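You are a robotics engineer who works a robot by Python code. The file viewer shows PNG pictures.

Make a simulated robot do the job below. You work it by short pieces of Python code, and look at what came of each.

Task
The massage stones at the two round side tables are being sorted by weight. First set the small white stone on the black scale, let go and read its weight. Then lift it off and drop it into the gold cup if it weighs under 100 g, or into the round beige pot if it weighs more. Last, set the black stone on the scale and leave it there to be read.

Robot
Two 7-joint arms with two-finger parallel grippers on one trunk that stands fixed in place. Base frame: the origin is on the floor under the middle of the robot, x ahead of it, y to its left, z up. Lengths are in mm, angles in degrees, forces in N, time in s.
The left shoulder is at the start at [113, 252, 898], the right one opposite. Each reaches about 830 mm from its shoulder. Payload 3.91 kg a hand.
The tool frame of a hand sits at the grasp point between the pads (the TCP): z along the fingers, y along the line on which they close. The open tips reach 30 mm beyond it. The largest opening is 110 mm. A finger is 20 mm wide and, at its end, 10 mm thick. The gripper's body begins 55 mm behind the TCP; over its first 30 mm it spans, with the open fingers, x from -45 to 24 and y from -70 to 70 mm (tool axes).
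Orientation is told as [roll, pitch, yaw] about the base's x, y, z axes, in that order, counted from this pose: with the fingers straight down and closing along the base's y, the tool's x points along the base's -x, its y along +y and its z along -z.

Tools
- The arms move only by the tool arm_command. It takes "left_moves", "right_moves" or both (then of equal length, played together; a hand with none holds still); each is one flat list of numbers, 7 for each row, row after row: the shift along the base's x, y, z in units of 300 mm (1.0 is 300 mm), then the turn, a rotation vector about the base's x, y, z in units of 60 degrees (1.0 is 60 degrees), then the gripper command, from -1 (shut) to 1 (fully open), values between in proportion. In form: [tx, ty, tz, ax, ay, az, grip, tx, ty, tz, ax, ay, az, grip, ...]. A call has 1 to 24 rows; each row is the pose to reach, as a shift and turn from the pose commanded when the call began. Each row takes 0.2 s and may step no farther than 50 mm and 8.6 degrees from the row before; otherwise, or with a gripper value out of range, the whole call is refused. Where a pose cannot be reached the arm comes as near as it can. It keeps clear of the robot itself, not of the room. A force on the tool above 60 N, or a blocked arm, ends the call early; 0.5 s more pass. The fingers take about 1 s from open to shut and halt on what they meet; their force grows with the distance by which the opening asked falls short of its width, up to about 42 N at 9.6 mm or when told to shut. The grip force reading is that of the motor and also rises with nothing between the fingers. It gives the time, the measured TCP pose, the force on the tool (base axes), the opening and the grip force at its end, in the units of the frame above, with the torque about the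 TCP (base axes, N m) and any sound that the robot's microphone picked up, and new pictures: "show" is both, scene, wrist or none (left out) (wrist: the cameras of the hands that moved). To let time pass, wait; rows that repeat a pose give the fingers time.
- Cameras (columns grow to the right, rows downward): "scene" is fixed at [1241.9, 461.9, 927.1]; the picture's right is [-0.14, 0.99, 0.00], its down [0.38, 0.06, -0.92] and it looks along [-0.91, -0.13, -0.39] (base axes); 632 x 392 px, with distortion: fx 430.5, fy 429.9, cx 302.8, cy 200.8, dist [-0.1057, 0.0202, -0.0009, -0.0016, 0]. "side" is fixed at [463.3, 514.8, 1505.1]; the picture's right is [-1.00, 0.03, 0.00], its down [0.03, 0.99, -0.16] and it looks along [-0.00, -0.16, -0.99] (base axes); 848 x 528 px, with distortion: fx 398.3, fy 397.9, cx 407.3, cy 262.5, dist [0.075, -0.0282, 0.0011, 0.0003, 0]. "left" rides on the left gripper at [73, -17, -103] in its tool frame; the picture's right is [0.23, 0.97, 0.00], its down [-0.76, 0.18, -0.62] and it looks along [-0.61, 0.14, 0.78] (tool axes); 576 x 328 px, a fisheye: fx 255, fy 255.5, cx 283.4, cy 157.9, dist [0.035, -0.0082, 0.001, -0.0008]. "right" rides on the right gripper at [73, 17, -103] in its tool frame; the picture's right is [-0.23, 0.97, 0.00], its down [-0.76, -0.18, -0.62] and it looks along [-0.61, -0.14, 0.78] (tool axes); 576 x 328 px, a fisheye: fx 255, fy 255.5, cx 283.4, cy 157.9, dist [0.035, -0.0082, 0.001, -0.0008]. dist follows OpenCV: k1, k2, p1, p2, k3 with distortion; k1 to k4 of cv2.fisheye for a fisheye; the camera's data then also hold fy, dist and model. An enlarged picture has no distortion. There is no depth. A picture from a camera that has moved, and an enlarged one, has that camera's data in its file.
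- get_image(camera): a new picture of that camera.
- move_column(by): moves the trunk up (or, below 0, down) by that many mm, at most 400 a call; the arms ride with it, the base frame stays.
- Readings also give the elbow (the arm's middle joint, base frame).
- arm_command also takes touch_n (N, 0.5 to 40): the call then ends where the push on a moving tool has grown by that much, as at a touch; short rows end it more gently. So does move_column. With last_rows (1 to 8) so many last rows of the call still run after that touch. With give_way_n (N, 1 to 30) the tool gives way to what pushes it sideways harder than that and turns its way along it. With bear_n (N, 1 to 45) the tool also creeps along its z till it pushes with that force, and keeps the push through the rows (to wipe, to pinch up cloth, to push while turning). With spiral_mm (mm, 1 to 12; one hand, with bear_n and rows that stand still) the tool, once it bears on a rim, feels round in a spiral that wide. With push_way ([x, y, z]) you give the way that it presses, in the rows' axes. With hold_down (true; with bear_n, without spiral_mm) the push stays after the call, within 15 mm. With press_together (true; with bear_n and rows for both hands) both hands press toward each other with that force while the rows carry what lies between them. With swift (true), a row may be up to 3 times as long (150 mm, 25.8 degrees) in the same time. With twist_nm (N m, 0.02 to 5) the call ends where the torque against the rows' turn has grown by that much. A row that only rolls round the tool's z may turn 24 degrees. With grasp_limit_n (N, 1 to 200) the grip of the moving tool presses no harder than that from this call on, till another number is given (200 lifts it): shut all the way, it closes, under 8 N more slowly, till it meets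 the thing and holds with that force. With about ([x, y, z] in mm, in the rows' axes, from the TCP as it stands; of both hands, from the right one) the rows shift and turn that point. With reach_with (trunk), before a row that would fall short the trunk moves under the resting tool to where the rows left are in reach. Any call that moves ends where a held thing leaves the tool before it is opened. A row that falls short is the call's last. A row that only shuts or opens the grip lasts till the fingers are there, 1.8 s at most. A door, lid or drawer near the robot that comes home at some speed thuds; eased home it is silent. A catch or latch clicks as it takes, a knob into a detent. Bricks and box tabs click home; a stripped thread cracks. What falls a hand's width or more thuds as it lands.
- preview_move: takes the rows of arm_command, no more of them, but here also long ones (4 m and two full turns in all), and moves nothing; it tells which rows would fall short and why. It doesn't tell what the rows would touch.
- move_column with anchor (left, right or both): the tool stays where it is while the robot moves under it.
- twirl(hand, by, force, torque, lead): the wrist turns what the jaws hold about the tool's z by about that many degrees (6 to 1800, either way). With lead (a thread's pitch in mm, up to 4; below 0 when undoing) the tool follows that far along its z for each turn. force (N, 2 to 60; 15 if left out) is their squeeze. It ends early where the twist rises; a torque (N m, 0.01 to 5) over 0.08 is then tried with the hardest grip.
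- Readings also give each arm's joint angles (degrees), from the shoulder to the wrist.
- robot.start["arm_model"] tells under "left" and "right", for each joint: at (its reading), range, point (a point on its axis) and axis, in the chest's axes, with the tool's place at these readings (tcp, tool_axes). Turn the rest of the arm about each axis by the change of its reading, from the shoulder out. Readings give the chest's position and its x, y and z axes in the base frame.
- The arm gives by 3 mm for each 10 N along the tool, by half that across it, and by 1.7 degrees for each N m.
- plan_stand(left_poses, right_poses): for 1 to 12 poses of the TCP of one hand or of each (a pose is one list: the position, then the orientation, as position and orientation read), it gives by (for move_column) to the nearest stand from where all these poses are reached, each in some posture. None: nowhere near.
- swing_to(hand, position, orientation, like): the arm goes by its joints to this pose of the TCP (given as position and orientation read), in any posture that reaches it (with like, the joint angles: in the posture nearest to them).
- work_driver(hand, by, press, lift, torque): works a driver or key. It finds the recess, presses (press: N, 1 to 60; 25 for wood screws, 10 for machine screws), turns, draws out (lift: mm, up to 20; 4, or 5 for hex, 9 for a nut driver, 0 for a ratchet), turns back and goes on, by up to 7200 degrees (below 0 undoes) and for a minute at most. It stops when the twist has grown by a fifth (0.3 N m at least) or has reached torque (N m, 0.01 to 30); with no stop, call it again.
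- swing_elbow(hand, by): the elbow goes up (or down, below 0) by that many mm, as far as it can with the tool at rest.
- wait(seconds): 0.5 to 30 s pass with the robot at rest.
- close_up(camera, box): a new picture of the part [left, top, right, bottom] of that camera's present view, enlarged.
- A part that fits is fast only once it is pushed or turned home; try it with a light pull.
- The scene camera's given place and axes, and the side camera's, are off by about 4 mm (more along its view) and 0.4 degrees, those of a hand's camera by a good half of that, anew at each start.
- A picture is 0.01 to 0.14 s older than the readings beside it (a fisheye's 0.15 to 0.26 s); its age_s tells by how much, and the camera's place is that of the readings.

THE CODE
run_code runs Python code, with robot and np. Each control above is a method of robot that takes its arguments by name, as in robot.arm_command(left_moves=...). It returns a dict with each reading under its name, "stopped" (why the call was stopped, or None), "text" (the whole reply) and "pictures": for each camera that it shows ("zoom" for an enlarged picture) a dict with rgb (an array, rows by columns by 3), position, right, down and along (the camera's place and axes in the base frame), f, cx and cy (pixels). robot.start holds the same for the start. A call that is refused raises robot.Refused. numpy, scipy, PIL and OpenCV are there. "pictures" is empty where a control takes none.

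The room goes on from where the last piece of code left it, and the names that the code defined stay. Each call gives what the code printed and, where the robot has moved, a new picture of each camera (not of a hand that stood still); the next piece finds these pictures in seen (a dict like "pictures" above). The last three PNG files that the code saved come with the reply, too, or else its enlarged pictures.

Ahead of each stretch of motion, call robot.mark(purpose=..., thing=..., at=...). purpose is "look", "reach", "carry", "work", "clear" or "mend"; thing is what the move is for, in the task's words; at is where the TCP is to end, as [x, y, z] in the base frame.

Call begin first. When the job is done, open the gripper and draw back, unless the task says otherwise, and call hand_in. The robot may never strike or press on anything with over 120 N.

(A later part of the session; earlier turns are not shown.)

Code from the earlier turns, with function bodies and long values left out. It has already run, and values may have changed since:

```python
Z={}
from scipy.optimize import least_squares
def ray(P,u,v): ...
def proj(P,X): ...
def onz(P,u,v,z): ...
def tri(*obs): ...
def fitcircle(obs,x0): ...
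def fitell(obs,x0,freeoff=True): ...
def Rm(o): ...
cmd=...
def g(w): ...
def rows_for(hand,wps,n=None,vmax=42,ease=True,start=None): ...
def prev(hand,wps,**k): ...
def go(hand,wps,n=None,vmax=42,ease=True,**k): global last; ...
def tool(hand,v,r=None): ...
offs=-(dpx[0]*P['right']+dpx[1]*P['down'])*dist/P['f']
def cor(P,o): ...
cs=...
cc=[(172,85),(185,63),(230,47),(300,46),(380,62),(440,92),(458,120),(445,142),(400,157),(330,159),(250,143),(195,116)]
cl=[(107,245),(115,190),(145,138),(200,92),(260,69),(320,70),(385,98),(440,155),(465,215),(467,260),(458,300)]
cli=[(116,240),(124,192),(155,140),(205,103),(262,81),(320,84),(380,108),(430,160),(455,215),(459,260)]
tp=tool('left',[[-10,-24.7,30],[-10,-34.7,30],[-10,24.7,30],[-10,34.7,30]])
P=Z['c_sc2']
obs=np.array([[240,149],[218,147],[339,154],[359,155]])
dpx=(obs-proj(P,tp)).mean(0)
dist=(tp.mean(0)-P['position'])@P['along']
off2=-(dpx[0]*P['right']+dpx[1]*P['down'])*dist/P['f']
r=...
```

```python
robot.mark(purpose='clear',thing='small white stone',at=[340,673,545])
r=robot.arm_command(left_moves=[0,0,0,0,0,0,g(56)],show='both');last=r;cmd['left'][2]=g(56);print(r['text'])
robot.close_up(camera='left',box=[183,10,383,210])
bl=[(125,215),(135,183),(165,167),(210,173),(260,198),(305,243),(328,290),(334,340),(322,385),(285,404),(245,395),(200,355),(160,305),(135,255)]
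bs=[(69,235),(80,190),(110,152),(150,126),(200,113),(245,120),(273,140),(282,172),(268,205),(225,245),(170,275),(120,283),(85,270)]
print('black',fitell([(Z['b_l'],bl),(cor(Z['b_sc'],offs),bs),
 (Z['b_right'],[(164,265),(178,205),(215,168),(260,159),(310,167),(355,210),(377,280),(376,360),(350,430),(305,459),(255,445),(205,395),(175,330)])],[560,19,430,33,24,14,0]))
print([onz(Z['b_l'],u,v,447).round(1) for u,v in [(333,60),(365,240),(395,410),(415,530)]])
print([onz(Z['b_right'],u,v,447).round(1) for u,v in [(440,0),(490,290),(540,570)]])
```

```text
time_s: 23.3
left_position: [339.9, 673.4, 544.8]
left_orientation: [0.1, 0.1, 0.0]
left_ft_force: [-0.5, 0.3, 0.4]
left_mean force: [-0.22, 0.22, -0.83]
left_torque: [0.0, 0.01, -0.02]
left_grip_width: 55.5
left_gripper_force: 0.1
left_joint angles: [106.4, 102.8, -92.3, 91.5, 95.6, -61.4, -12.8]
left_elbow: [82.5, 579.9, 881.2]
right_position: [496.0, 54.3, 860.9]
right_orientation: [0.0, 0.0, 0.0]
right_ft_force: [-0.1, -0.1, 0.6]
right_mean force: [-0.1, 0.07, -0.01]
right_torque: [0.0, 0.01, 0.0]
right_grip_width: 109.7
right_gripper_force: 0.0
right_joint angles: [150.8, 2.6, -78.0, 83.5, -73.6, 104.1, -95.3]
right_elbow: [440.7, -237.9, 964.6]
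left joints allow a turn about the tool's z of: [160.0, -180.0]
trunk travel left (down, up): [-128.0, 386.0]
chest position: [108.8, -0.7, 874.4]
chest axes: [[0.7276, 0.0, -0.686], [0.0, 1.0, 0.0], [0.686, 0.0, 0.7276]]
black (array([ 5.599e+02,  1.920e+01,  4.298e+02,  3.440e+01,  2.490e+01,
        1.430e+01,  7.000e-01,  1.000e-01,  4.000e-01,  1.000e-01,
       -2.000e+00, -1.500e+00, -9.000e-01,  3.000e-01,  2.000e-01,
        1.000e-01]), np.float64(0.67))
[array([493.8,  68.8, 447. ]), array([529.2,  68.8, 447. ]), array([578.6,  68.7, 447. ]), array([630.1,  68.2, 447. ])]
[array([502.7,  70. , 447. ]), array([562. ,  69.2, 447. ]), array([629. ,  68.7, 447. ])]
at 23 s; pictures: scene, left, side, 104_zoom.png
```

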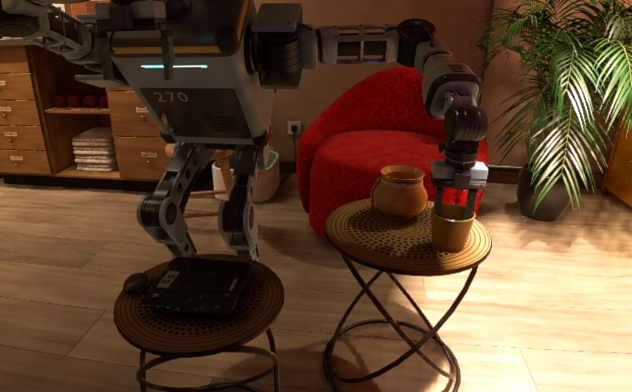

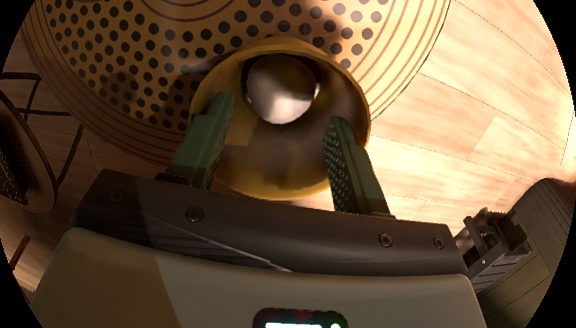

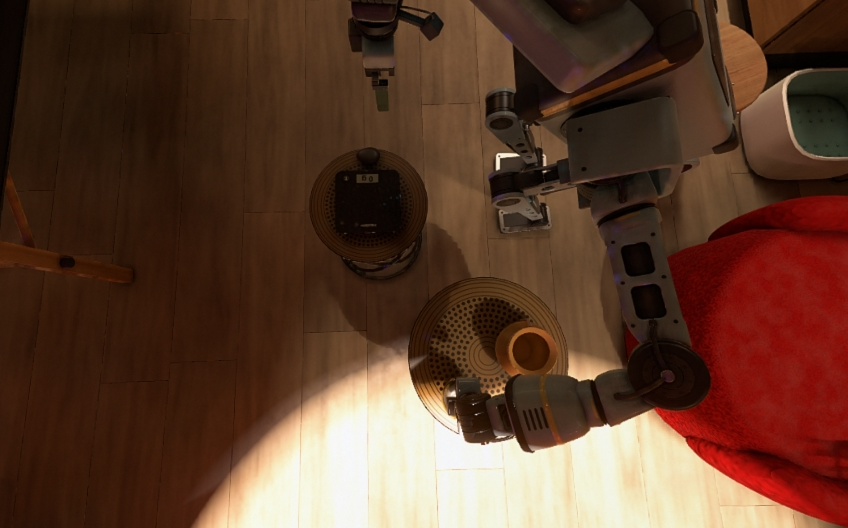

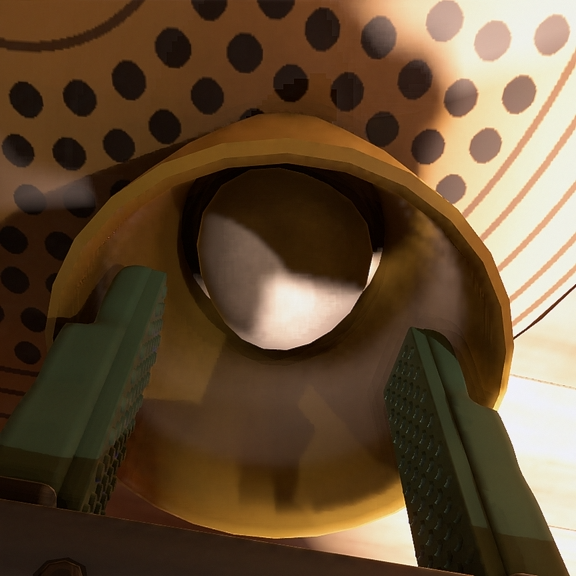

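```python
robot.mark(purpose='clear',thing='gold cup',at=[341,672,660])
r=go('left',[([341.3,671.8,590],[0,0,0],g(56)),([341.3,671.8,660],[0,0,0],1.0)],n=6)
G=g(64)
cmd['right']=[np.array(r['right_position']),np.zeros(3),1.0]
for tgt,o in [([560,158,479],[0,0,0]),([560,150,479],[0,0,0]),([560,145,479],[0,0,0]),([570,155,479],[0,0,0]),([545,155,479],[0,0,0]),([560,158,479],[0,0,25]),([560,158,479],[0,0,-25])]:
    print(tgt,o)
    prev('right',[([559,19,520],[0,0,0],G),([559,19,450],[0,0,0],G),([559,22,500],[0,0,0],G),([tgt[0],tgt[1]-10,510],o,G),(tgt,o,G)],n=24)
```

```text
stopped None
time_s: 25.1
left_position: [341.9, 672.6, 661.4]
left_orientation: [0.2, 0.2, 0.1]
left_ft_force: [0.7, -0.5, -0.3]
left_torque: [-0.03, -0.02, -0.02]
left_grip_width: 109.7
left_gripper_force: 0.2
left_joint angles: [112.3, 108.4, -78.6, 95.8, 95.4, -81.1, -12.3]
left_elbow: [52.7, 579.7, 898.1]
left joints allow a turn about the tool's z of: [160.0, -180.0]
trunk travel left (down, up): [-128.0, 386.0]
chest position: [108.1, -1.3, 876.9]
chest axes: [[0.7293, 0.0, -0.6842], [0.0, 1.0, 0.0], [0.6842, 0.0, 0.7293]]
[560, 158, 479] [0, 0, 0]
24 right hand would fall short: row 22, 23, 24 (row 22: the arm would meet the robot's body; short by 18.0 mm and 0.0 degrees; no clear posture reaches the last pose from here; it does with the tool turned by [11.0, -11.0, 0.0] degrees about the base axes; with reach_with the robot looks for a place from which the rows are in reach)
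[560, 150, 479] [0, 0, 0]
24 right hand would fall short: row 22, 23, 24 (row 22: the arm would meet the robot's body; short by 9.0 mm and 0.0 degrees; the last pose is in reach with the trunk moved by -100.0 mm; with reach_with the robot looks for a place from which the rows are in reach)
[560, 145, 479] [0, 0, 0]
24 right hand would fall short: row 22, 23, 24 (row 22: the arm would meet the robot's body; short by 6.0 mm and 0.0 degrees; the last pose is in reach with the trunk moved by -50.0 mm; with reach_with the robot looks for a place from which the rows are in reach)
[570, 155, 479] [0, 0, 0]
24 right hand would fall short: row 22, 23, 24 (row 22: the arm would meet the robot's body; short by 20.0 mm and 0.0 degrees; no clear posture reaches the last pose from here; it does with the tool turned by [11.0, -11.0, 0.0] degrees about the base axes; with reach_with the robot looks for a place from which the rows are in reach)
[545, 155, 479] [0, 0, 0]
24 right hand would fall short: row 22, 23, 24 (row 22: the arm would meet the robot's body; short by 8.0 mm and 0.0 degrees; the last pose is in reach with the trunk moved by -50.0 mm; with reach_with the robot looks for a place from which the rows are in reach)
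[560, 158, 479] [0, 0, 25]
24 right hand would fall short: row 22, 23, 24 (row 22: the arm would meet the robot's body; short by 19.0 mm and 2.0 degrees; no clear posture reaches the last pose from here; it does with the tool turned by [14.0, -5.0, 0.0] degrees about the base axes; with reach_with the robot looks for a place from which the rows are in reach)
[560, 158, 479] [0, 0, -25]
24 right hand would fall short: row 22, 23, 24 (row 22: the arm would meet the robot's body; short by 16.0 mm and 2.0 degrees; no clear posture reaches the last pose from here; it does with the tool turned by [14.0, -6.0, 0.0] degrees about the base axes; with reach_with the robot looks for a place from which the rows are in reach)
at 25 s; pictures: scene, left, side
```

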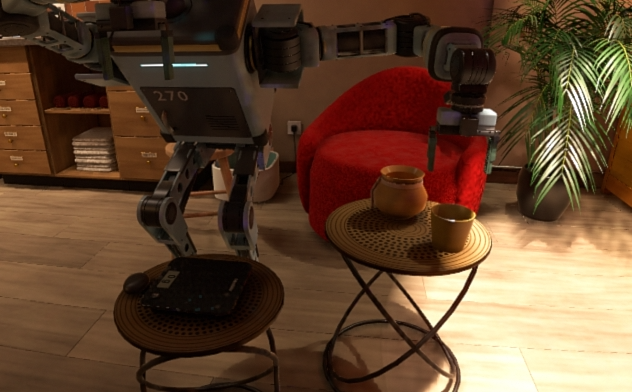

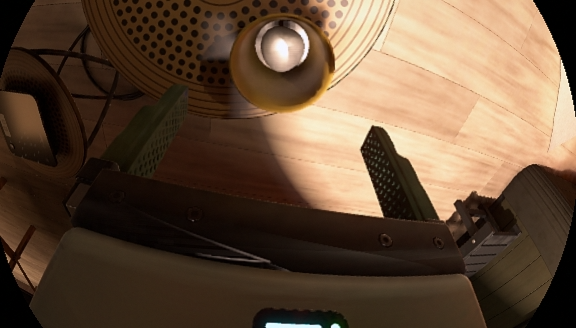

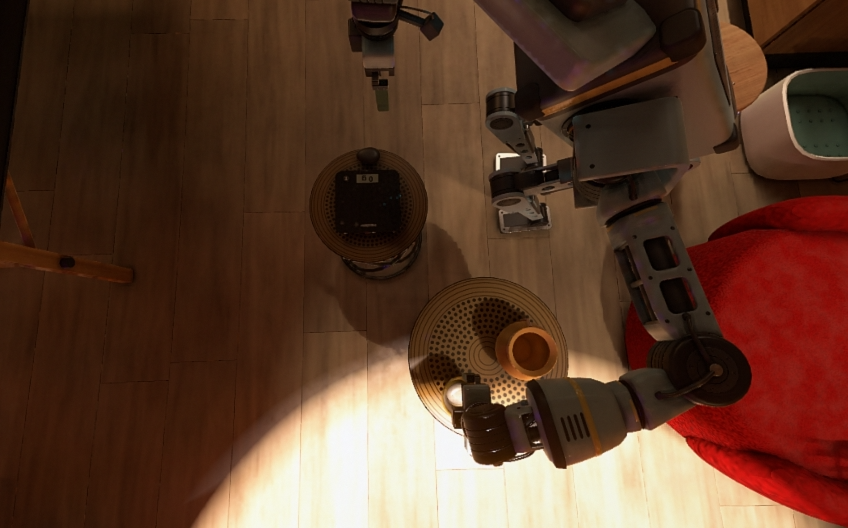

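```python
for tgt,o in [([560,158,479],[0,-10,0]),([560,158,479],[0,-15,0]),([560,158,479],[0,-20,0]),([555,155,479],[0,-15,0]),([560,165,474],[0,-20,0])]:
    print(tgt,o)
    prev('right',[([554,19,520],o,G),([554,19,450],o,G),([554,22,500],o,G),([tgt[0]-5,tgt[1]-10,510],o,G),([tgt[0]-5,tgt[1],tgt[2]],o,G)],n=24)
```

```text
[560, 158, 479] [0, -10, 0]
24 right hand would fall short: row 23, 24 (row 23: the arm would meet the robot's body; short by 9.0 mm and 0.0 degrees; the last pose is in reach with the trunk moved by -50.0 mm; with reach_with the robot looks for a place from which the rows are in reach)
[560, 158, 479] [0, -15, 0]
24 every row is in reach
[560, 158, 479] [0, -20, 0]
24 every row is in reach
[555, 155, 479] [0, -15, 0]
24 every row is in reach
[560, 165, 474] [0, -20, 0]
24 every row is in reach
at 25 s; pictures: scene, side
```

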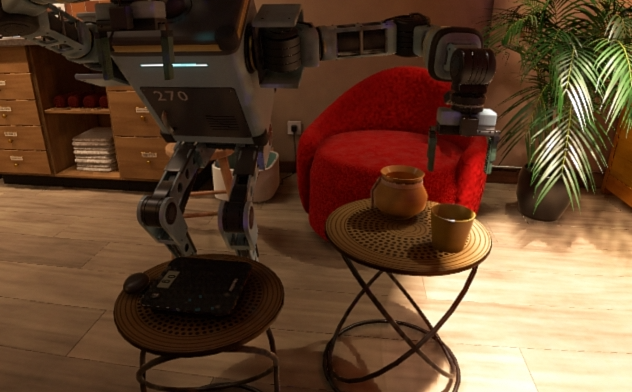

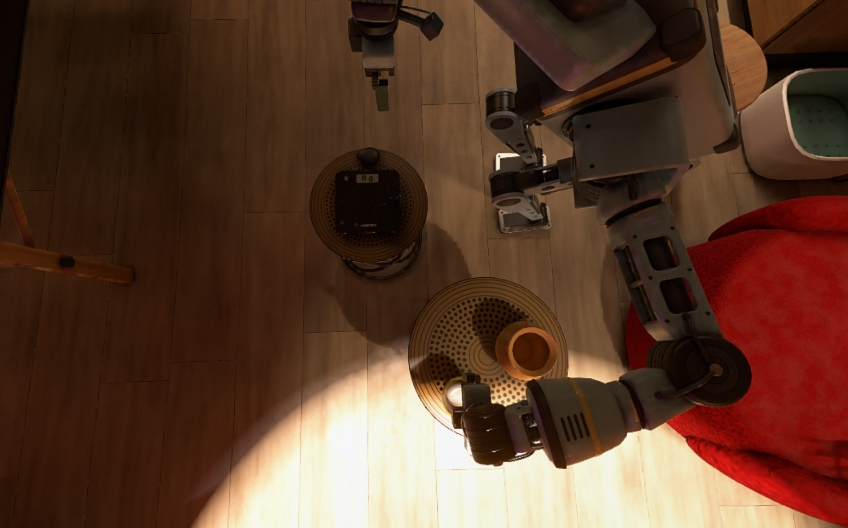

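```python
O=[0,-18,0]
robot.mark(purpose='reach',thing='black stone',at=[547,19,498])
r=go('right',[([538,23,580],O,g(66)),([547,19.3,499],O,g(64))],show='both')
R1=r['pictures']['right'];uv=proj(R1,[[560,19,432]])[0];print(uv)
Z['b_r2']=robot.close_up(camera='right',box=[int(uv[0]-100),max(0,int(uv[1]-80)),int(uv[0]+100),max(0,int(uv[1]-80))+200])['pictures']['zoom']
Z['b_sc2']=robot.close_up(camera='scene',box=[90,235,200,305])['pictures']['zoom']
```

```text
stopped None
time_s: 27.9
right_position: [546.7, 19.1, 499.2]
right_orientation: [0.0, -17.9, -0.2]
right_ft_force: [-0.1, 0.4, -0.2]
right_torque: [-0.03, -0.01, -0.01]
right_grip_width: 64.1
right_gripper_force: 0.1
right_joint angles: [121.7, 7.5, -108.4, 91.3, -121.4, 71.1, -85.8]
right_elbow: [447.4, -266.0, 787.0]
right joints allow a turn about the tool's z of: [290.0, -100.0]
trunk travel left (down, up): [-128.0, 386.0]
chest position: [107.8, 1.2, 876.5]
chest axes: [[0.7288, 0.0, -0.6847], [0.0, 1.0, 0.0], [0.6847, 0.0, 0.7288]]
[279.57412524  79.54792287]
at 28 s; pictures: scene, right, side, 122_zoom.png, 123_zoom.png
```

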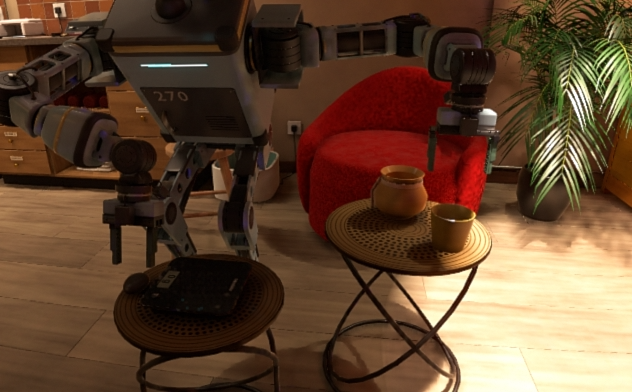

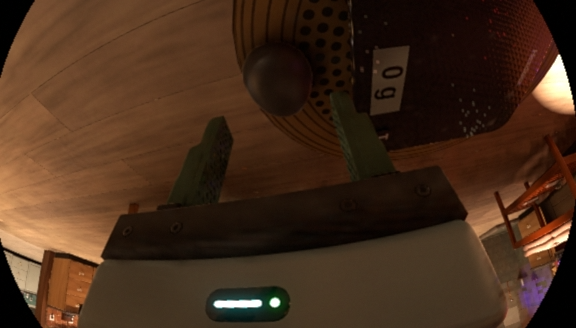

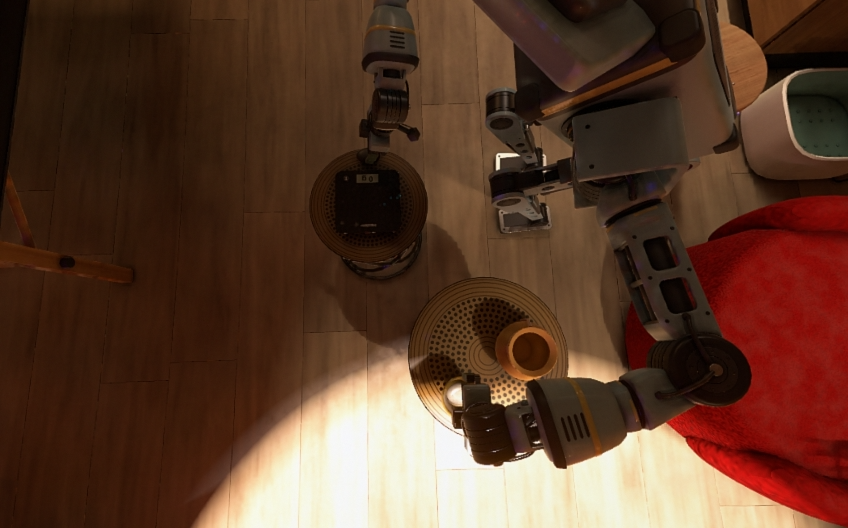

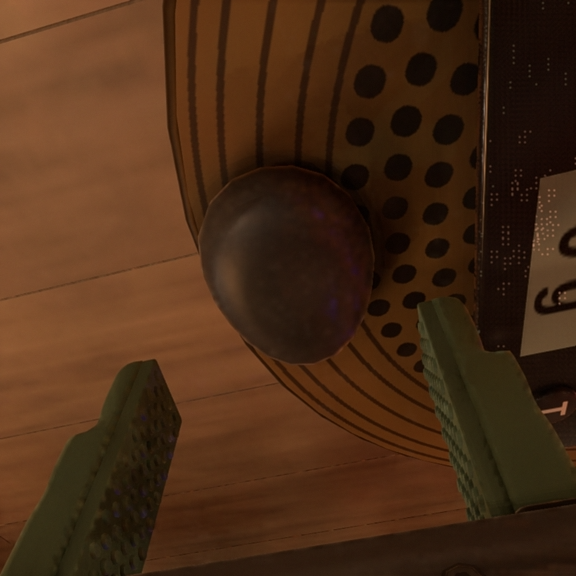

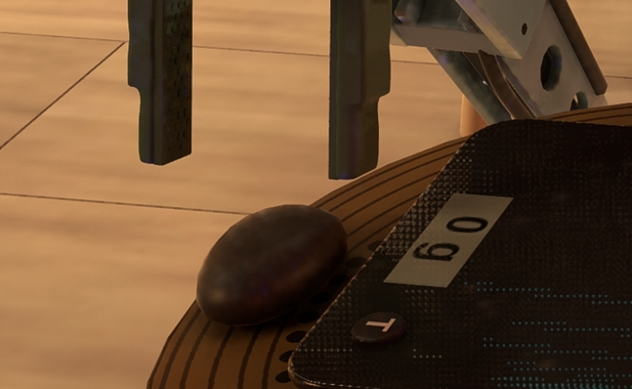

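```python
br=[(199,240),(207,205),(235,178),(280,165),(320,172),(355,200),(372,245),(372,295),(355,340),(325,361),(295,363),(255,345),(215,298)]
print('black',fitell([(Z['b_r2'],br),(Z['b_l'],bl),(cor(Z['b_sc'],offs),bs)],[560,19,430,33,24,14,0]))
print([onz(Z['b_r2'],u,v,447).round(1) for u,v in [(483,10),(481,150),(478,300)]])
print([onz(Z['b_r2'],u,v,432).round(1) for u,v in [(199,240),(207,280),(372,245),(372,295)]])
print(proj(Z['b_r2'],tool('right',[[10,-32,30],[-10,-32,30],[10,32,30],[10,42,30]])).round(0))
```

```text
black (array([ 5.622e+02,  2.010e+01,  4.303e+02,  3.470e+01,  2.480e+01,
        1.430e+01,  1.900e+00, -3.000e+00,  2.200e+00,  2.000e+00,
        2.100e+00,  1.900e+00,  1.200e+00,  1.000e-01, -7.000e-01,
       -5.000e-01]), np.float64(0.62))
[array([501.8,  67.6, 447. ]), array([528.7,  67.8, 447. ]), array([572.3,  67.8, 447. ])]
[array([543.9,  -3. , 432. ]), array([557. ,  -5.5, 432. ]), array([558.1,  42.1, 432. ]), array([575.8,  39.8, 432. ])]
[[160. 350.]
 [188. 417.]
 [426. 293.]
 [470. 283.]]
at 28 s; pictures: none, as the robot has not moved
```

```python
robot.mark(purpose='reach',thing='black stone',at=[551,19,453])
r=go('right',[([551.5,19.0,452.8],O,g(64))],n=5)
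if not r['stopped'] and np.linalg.norm(r['right_ft_force'])<4:
    r=robot.arm_command(right_moves=[0,0,0,0,0,0,-1],grasp_limit_n=22,show='both');last=r;cmd['right'][2]=-1
    print(r['text'])
robot.close_up(camera='scene',box=[90,245,200,315])
```

```text
stopped None
time_s: 29.3
right_position: [551.1, 17.4, 455.2]
right_orientation: [0.0, -17.9, -0.2]
right_ft_force: [-0.2, 0.2, -0.3]
right_torque: [0.02, 0.01, -0.03]
right_grip_width: 64.1
right_gripper_force: 0.0
right_joint angles: [117.4, 5.9, -110.6, 85.4, -124.5, 67.1, -86.9]
right_elbow: [440.7, -256.4, 761.9]
right joints allow a turn about the tool's z of: [290.0, -100.0]
trunk travel left (down, up): [-128.0, 386.0]
chest position: [107.9, 1.2, 876.5]
chest axes: [[0.7288, 0.0, -0.6847], [0.0, 1.0, 0.0], [0.6847, 0.0, 0.7288]]
time_s: 30.5
left_position: [341.8, 672.6, 660.9]
left_orientation: [0.2, 0.2, 0.1]
left_ft_force: [0.6, -0.4, 0.3]
left_mean force: [-0.07, -0.23, 0.26]
left_torque: [0.01, 0.0, 0.02]
left_grip_width: 109.7
left_gripper_force: 0.1
left_joint angles: [112.3, 108.5, -78.6, 95.8, 95.4, -81.1, -12.3]
left_elbow: [52.0, 575.5, 895.5]
right_position: [550.9, 17.6, 455.2]
right_orientation: [0.0, -18.0, -0.1]
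right_ft_force: [-1.1, 0.4, 0.3]
right_mean force: [-0.3, -0.03, -0.12]
right_torque: [0.03, -0.03, -0.01]
right_grip_width: 48.1
right_gripper_force: 19.2
right_joint angles: [117.4, 5.9, -110.6, 85.4, -124.5, 67.1, -86.8]
right_elbow: [440.7, -256.4, 761.9]
right joints allow a turn about the tool's z of: [290.0, -100.0]
trunk travel left (down, up): [-128.0, 386.0]
chest position: [107.8, 1.2, 876.5]
chest axes: [[0.7288, 0.0, -0.6847], [0.0, 1.0, 0.0], [0.6847, 0.0, 0.7288]]
at 31 s; pictures: scene, right, side, 127_zoom.png
```

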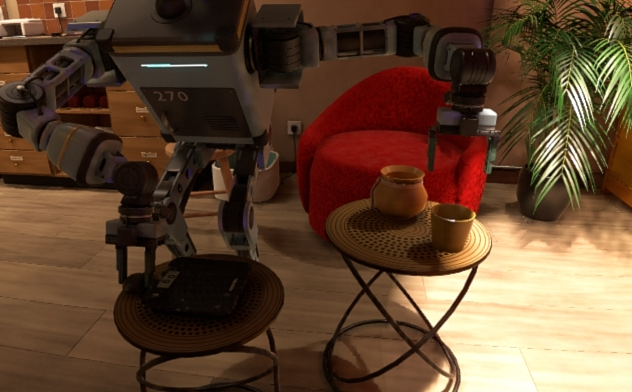

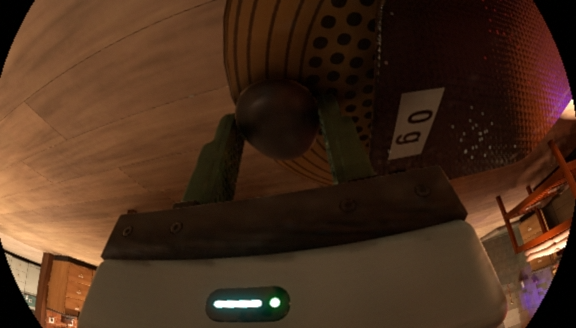

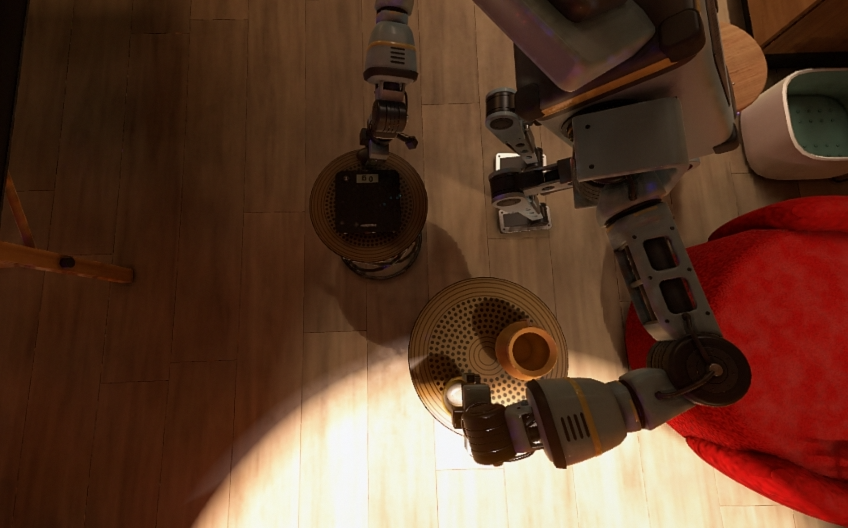

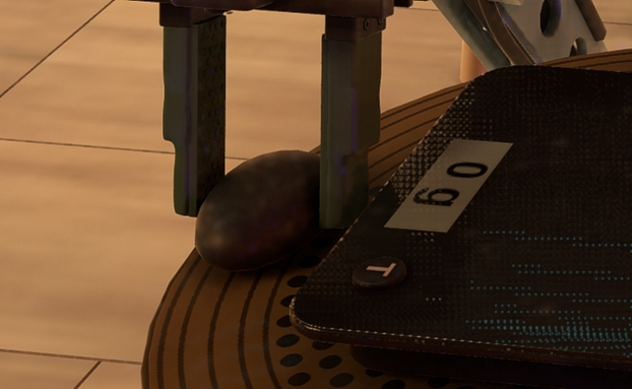

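```python
wps=[([551.5,20,500],O,-1),([552,70,520],O,-1),([552,145,512],O,-1),([552,158,492],O,-1)]
p=prev('right',wps+[([552,158,478],O,-1)],n=11)
if 'every row' in p['text']:
    robot.mark(purpose='carry',thing='black stone',at=[552,158,484])
    r=go('right',wps,n=9,show='both')
    robot.close_up(camera='scene',box=[130,240,270,330])
```

```text
11 every row is in reach
stopped None
time_s: 33.2
right_position: [551.5, 155.9, 491.0]
right_orientation: [0.0, -17.9, -0.1]
right_ft_force: [0.3, -0.4, -1.4]
right_torque: [0.01, 0.0, 0.01]
right_grip_width: 48.1
right_gripper_force: 19.8
right_joint angles: [110.7, -15.8, -96.5, 60.4, -127.1, 76.8, -96.8]
right_elbow: [410.0, -132.6, 739.1]
right joints allow a turn about the tool's z of: [160.0, -40.0]
trunk travel left (down, up): [-128.0, 386.0]
chest position: [109.4, 0.4, 874.6]
chest axes: [[0.7278, 0.0, -0.6858], [0.0, 1.0, -0.0001], [0.6858, 0.0001, 0.7278]]
at 33 s; pictures: scene, right, side, 131_zoom.png
```

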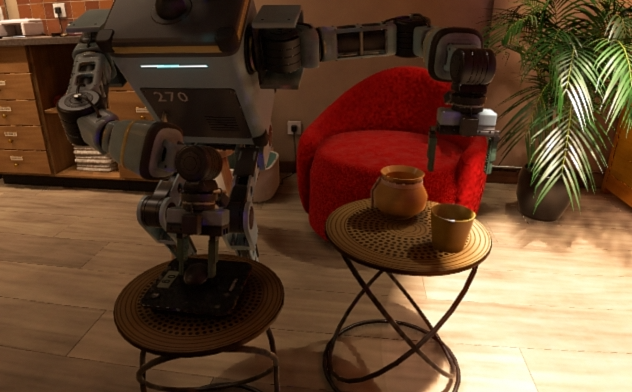

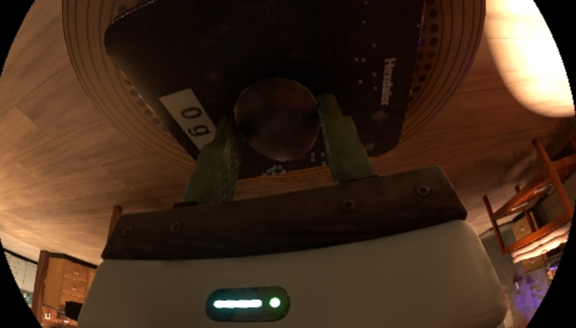

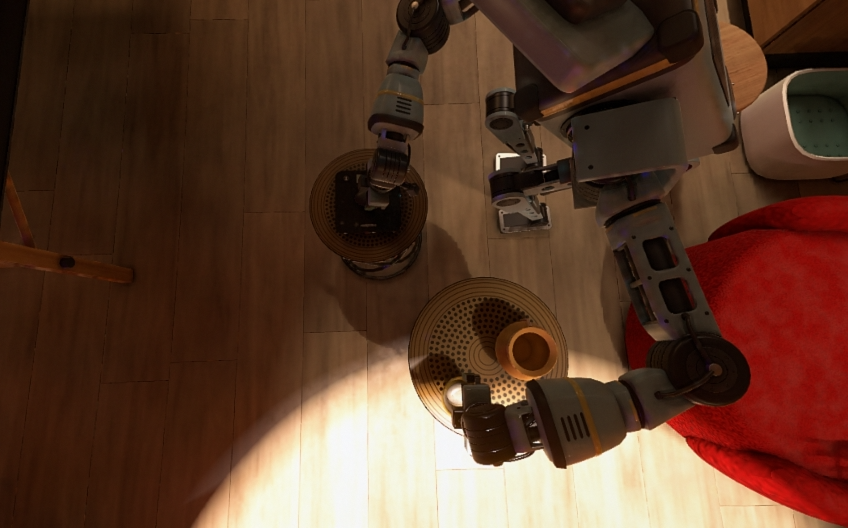

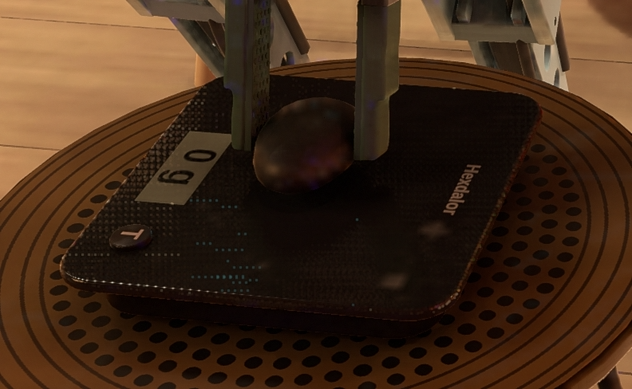

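```python
rows=[]
for dz in (-4,-6,-8,-10,-12): rows+=[0,0,dz/300,0,0,0,-1]
r=robot.arm_command(right_moves=rows,touch_n=2,show='both');last=r;print(r['text'])
robot.close_up(camera='scene',box=[130,240,270,330])
```

```text
time_s: 34.5
left_position: [341.7, 673.1, 661.5]
left_orientation: [0.2, 0.2, 0.1]
left_ft_force: [-0.2, 1.1, 0.1]
left_torque: [0.02, -0.02, 0.0]
left_grip_width: 109.7
left_gripper_force: 0.1
left_joint angles: [112.3, 108.6, -78.3, 95.9, 95.5, -81.3, -12.4]
left_elbow: [52.6, 575.6, 893.3]
right_position: [552.3, 155.6, 484.7]
right_orientation: [0.0, -18.0, -0.1]
right_ft_force: [-0.4, 0.9, 0.2]
right_torque: [-0.03, 0.05, -0.01]
right_grip_width: 48.1
right_gripper_force: 19.7
right_joint angles: [110.1, -16.0, -96.9, 59.5, -127.4, 75.9, -97.1]
right_elbow: [409.0, -130.8, 737.7]
right joints allow a turn about the tool's z of: [160.0, -30.0]
trunk travel left (down, up): [-128.0, 386.0]
chest position: [109.3, 0.3, 874.6]
chest axes: [[0.7279, 0.0, -0.6857], [0.0, 1.0, 0.0], [0.6857, 0.0, 0.7279]]
stopped in row 4 (right hand): the force on the tool changed by as much as was asked; the commanded pose now lies on the row's line, as far along as the tool got
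at 35 s; pictures: scene, right, side, 134_zoom.png
```

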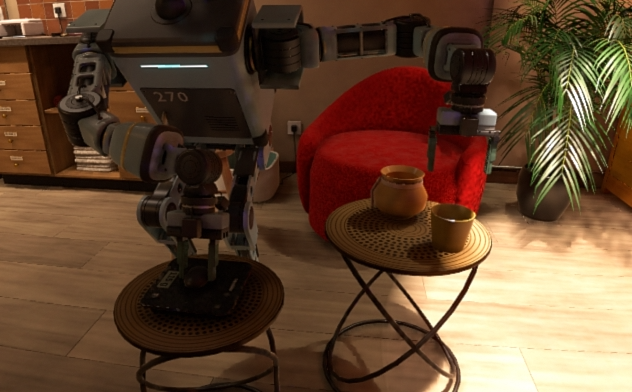

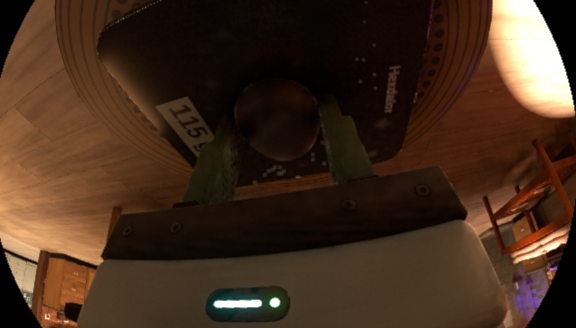

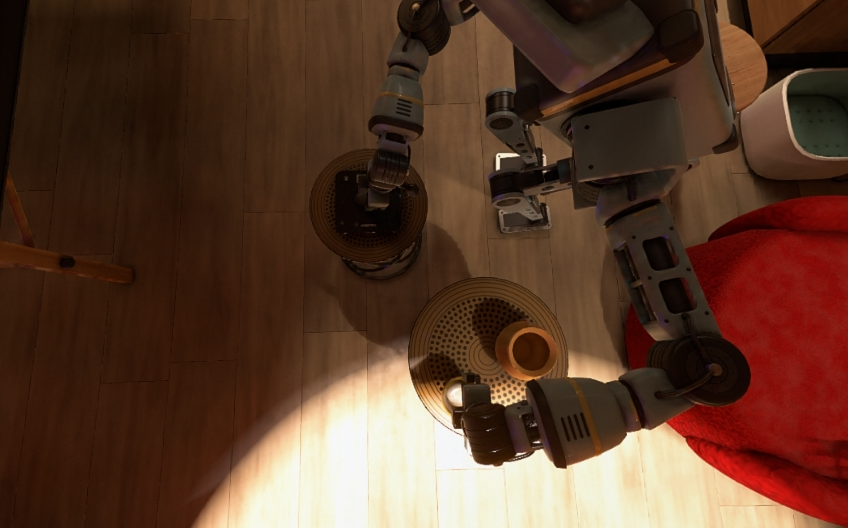

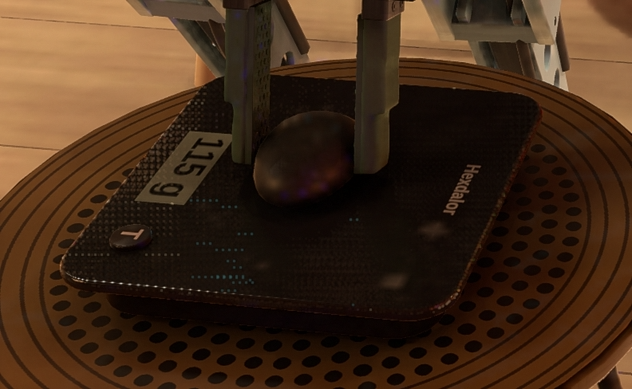

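```python
robot.mark(purpose='clear',thing='black stone',at=[510,20,660])
r=robot.arm_command(right_moves=[0,0,0,0,0,0,g(72)]);print(r['right_grip_width'],r['right_ft_force'])
cmd['right']=[np.array(r['right_position']),np.array(O,float),g(72)]
wps=[([545,150,545],O,g(90)),([510,20,660],[0,-10,0],1.0)]
p=prev('right',wps)
if 'every row' in p['text']:
    r=go('right',wps,show='both')
    robot.close_up(camera='scene',box=[110,240,290,360])
    robot.close_up(camera='side',box=[295,135,445,275])
    robot.close_up(camera='left',box=[213,0,353,120])
```

```text
71.9 [-0.8, -0.9, -0.7]
8 every row is in reach
stopped None
time_s: 37.3
right_position: [510.3, 21.6, 660.9]
right_orientation: [-0.1, -10.0, 0.0]
right_ft_force: [-0.4, -0.1, -1.1]
right_torque: [-0.03, 0.02, 0.01]
right_grip_width: 109.3
right_gripper_force: 0.0
right_joint angles: [123.2, 10.4, -81.5, 102.4, -108.5, 98.6, -90.9]
right_elbow: [451.7, -284.9, 808.4]
right joints allow a turn about the tool's z of: [270.0, -80.0]
trunk travel left (down, up): [-128.0, 386.0]
chest position: [109.4, 0.3, 874.2]
chest axes: [[0.7276, -0.0001, -0.686], [0.0001, 1.0, 0.0], [0.686, 0.0, 0.7276]]
at 37 s; pictures: scene, right, side, 139_zoom.png, 140_zoom.png, 141_zoom.png
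```

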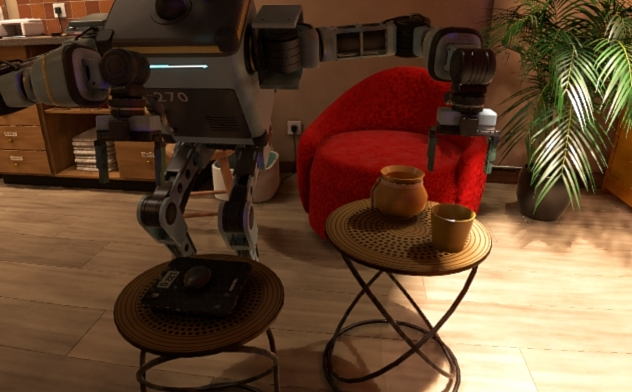

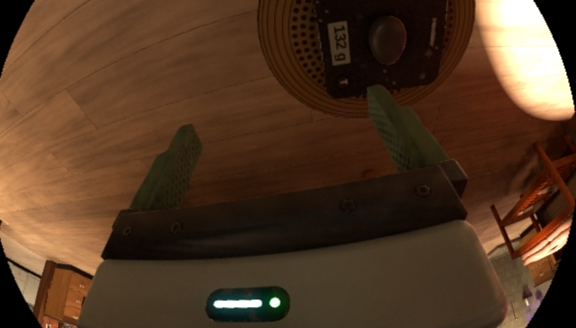

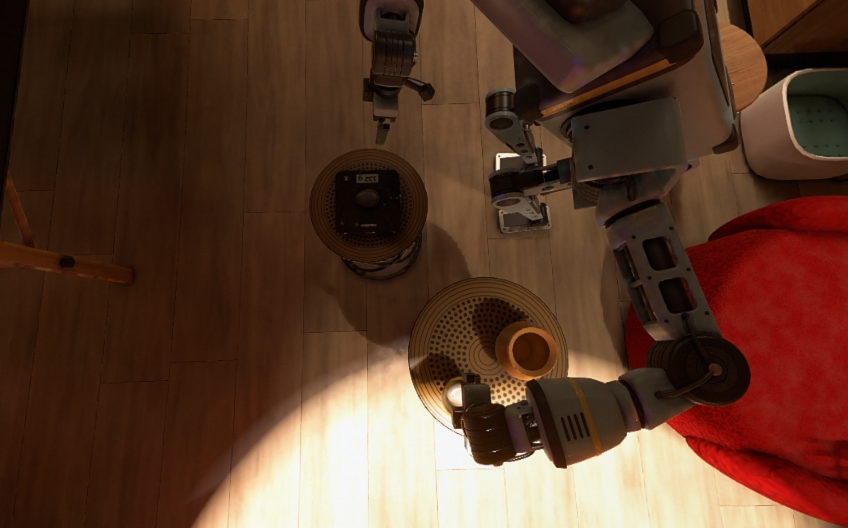

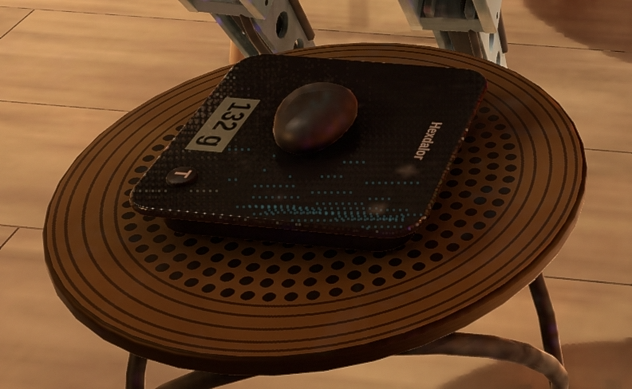

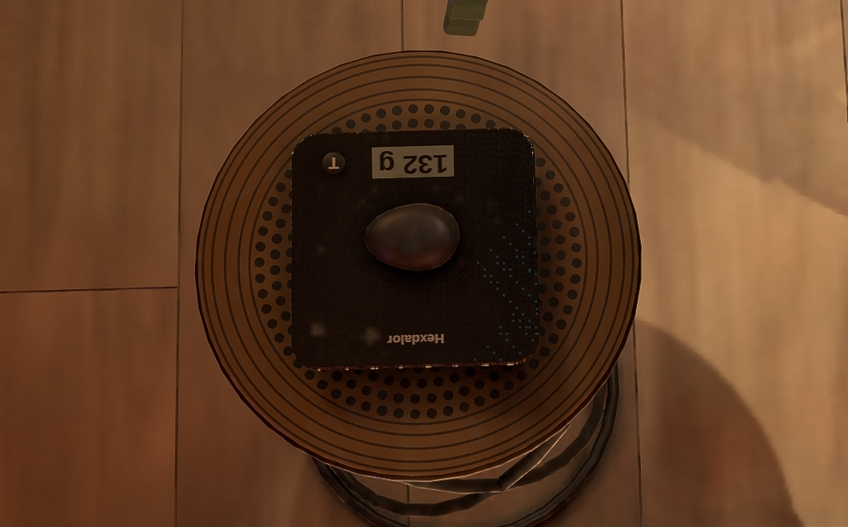

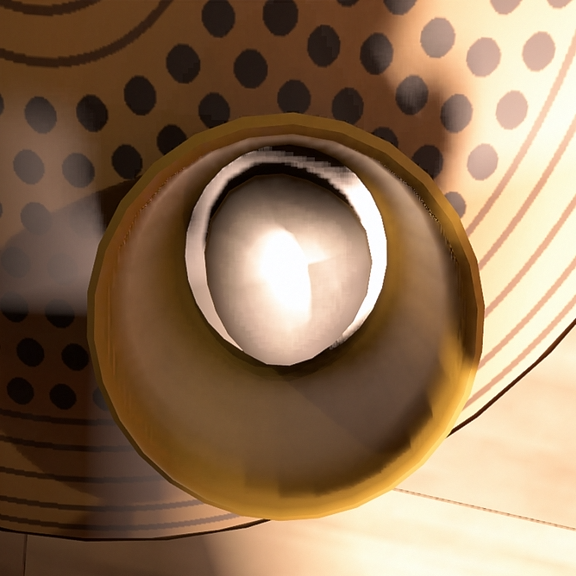

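Request:
hand_in()

```text
Handed in.
```

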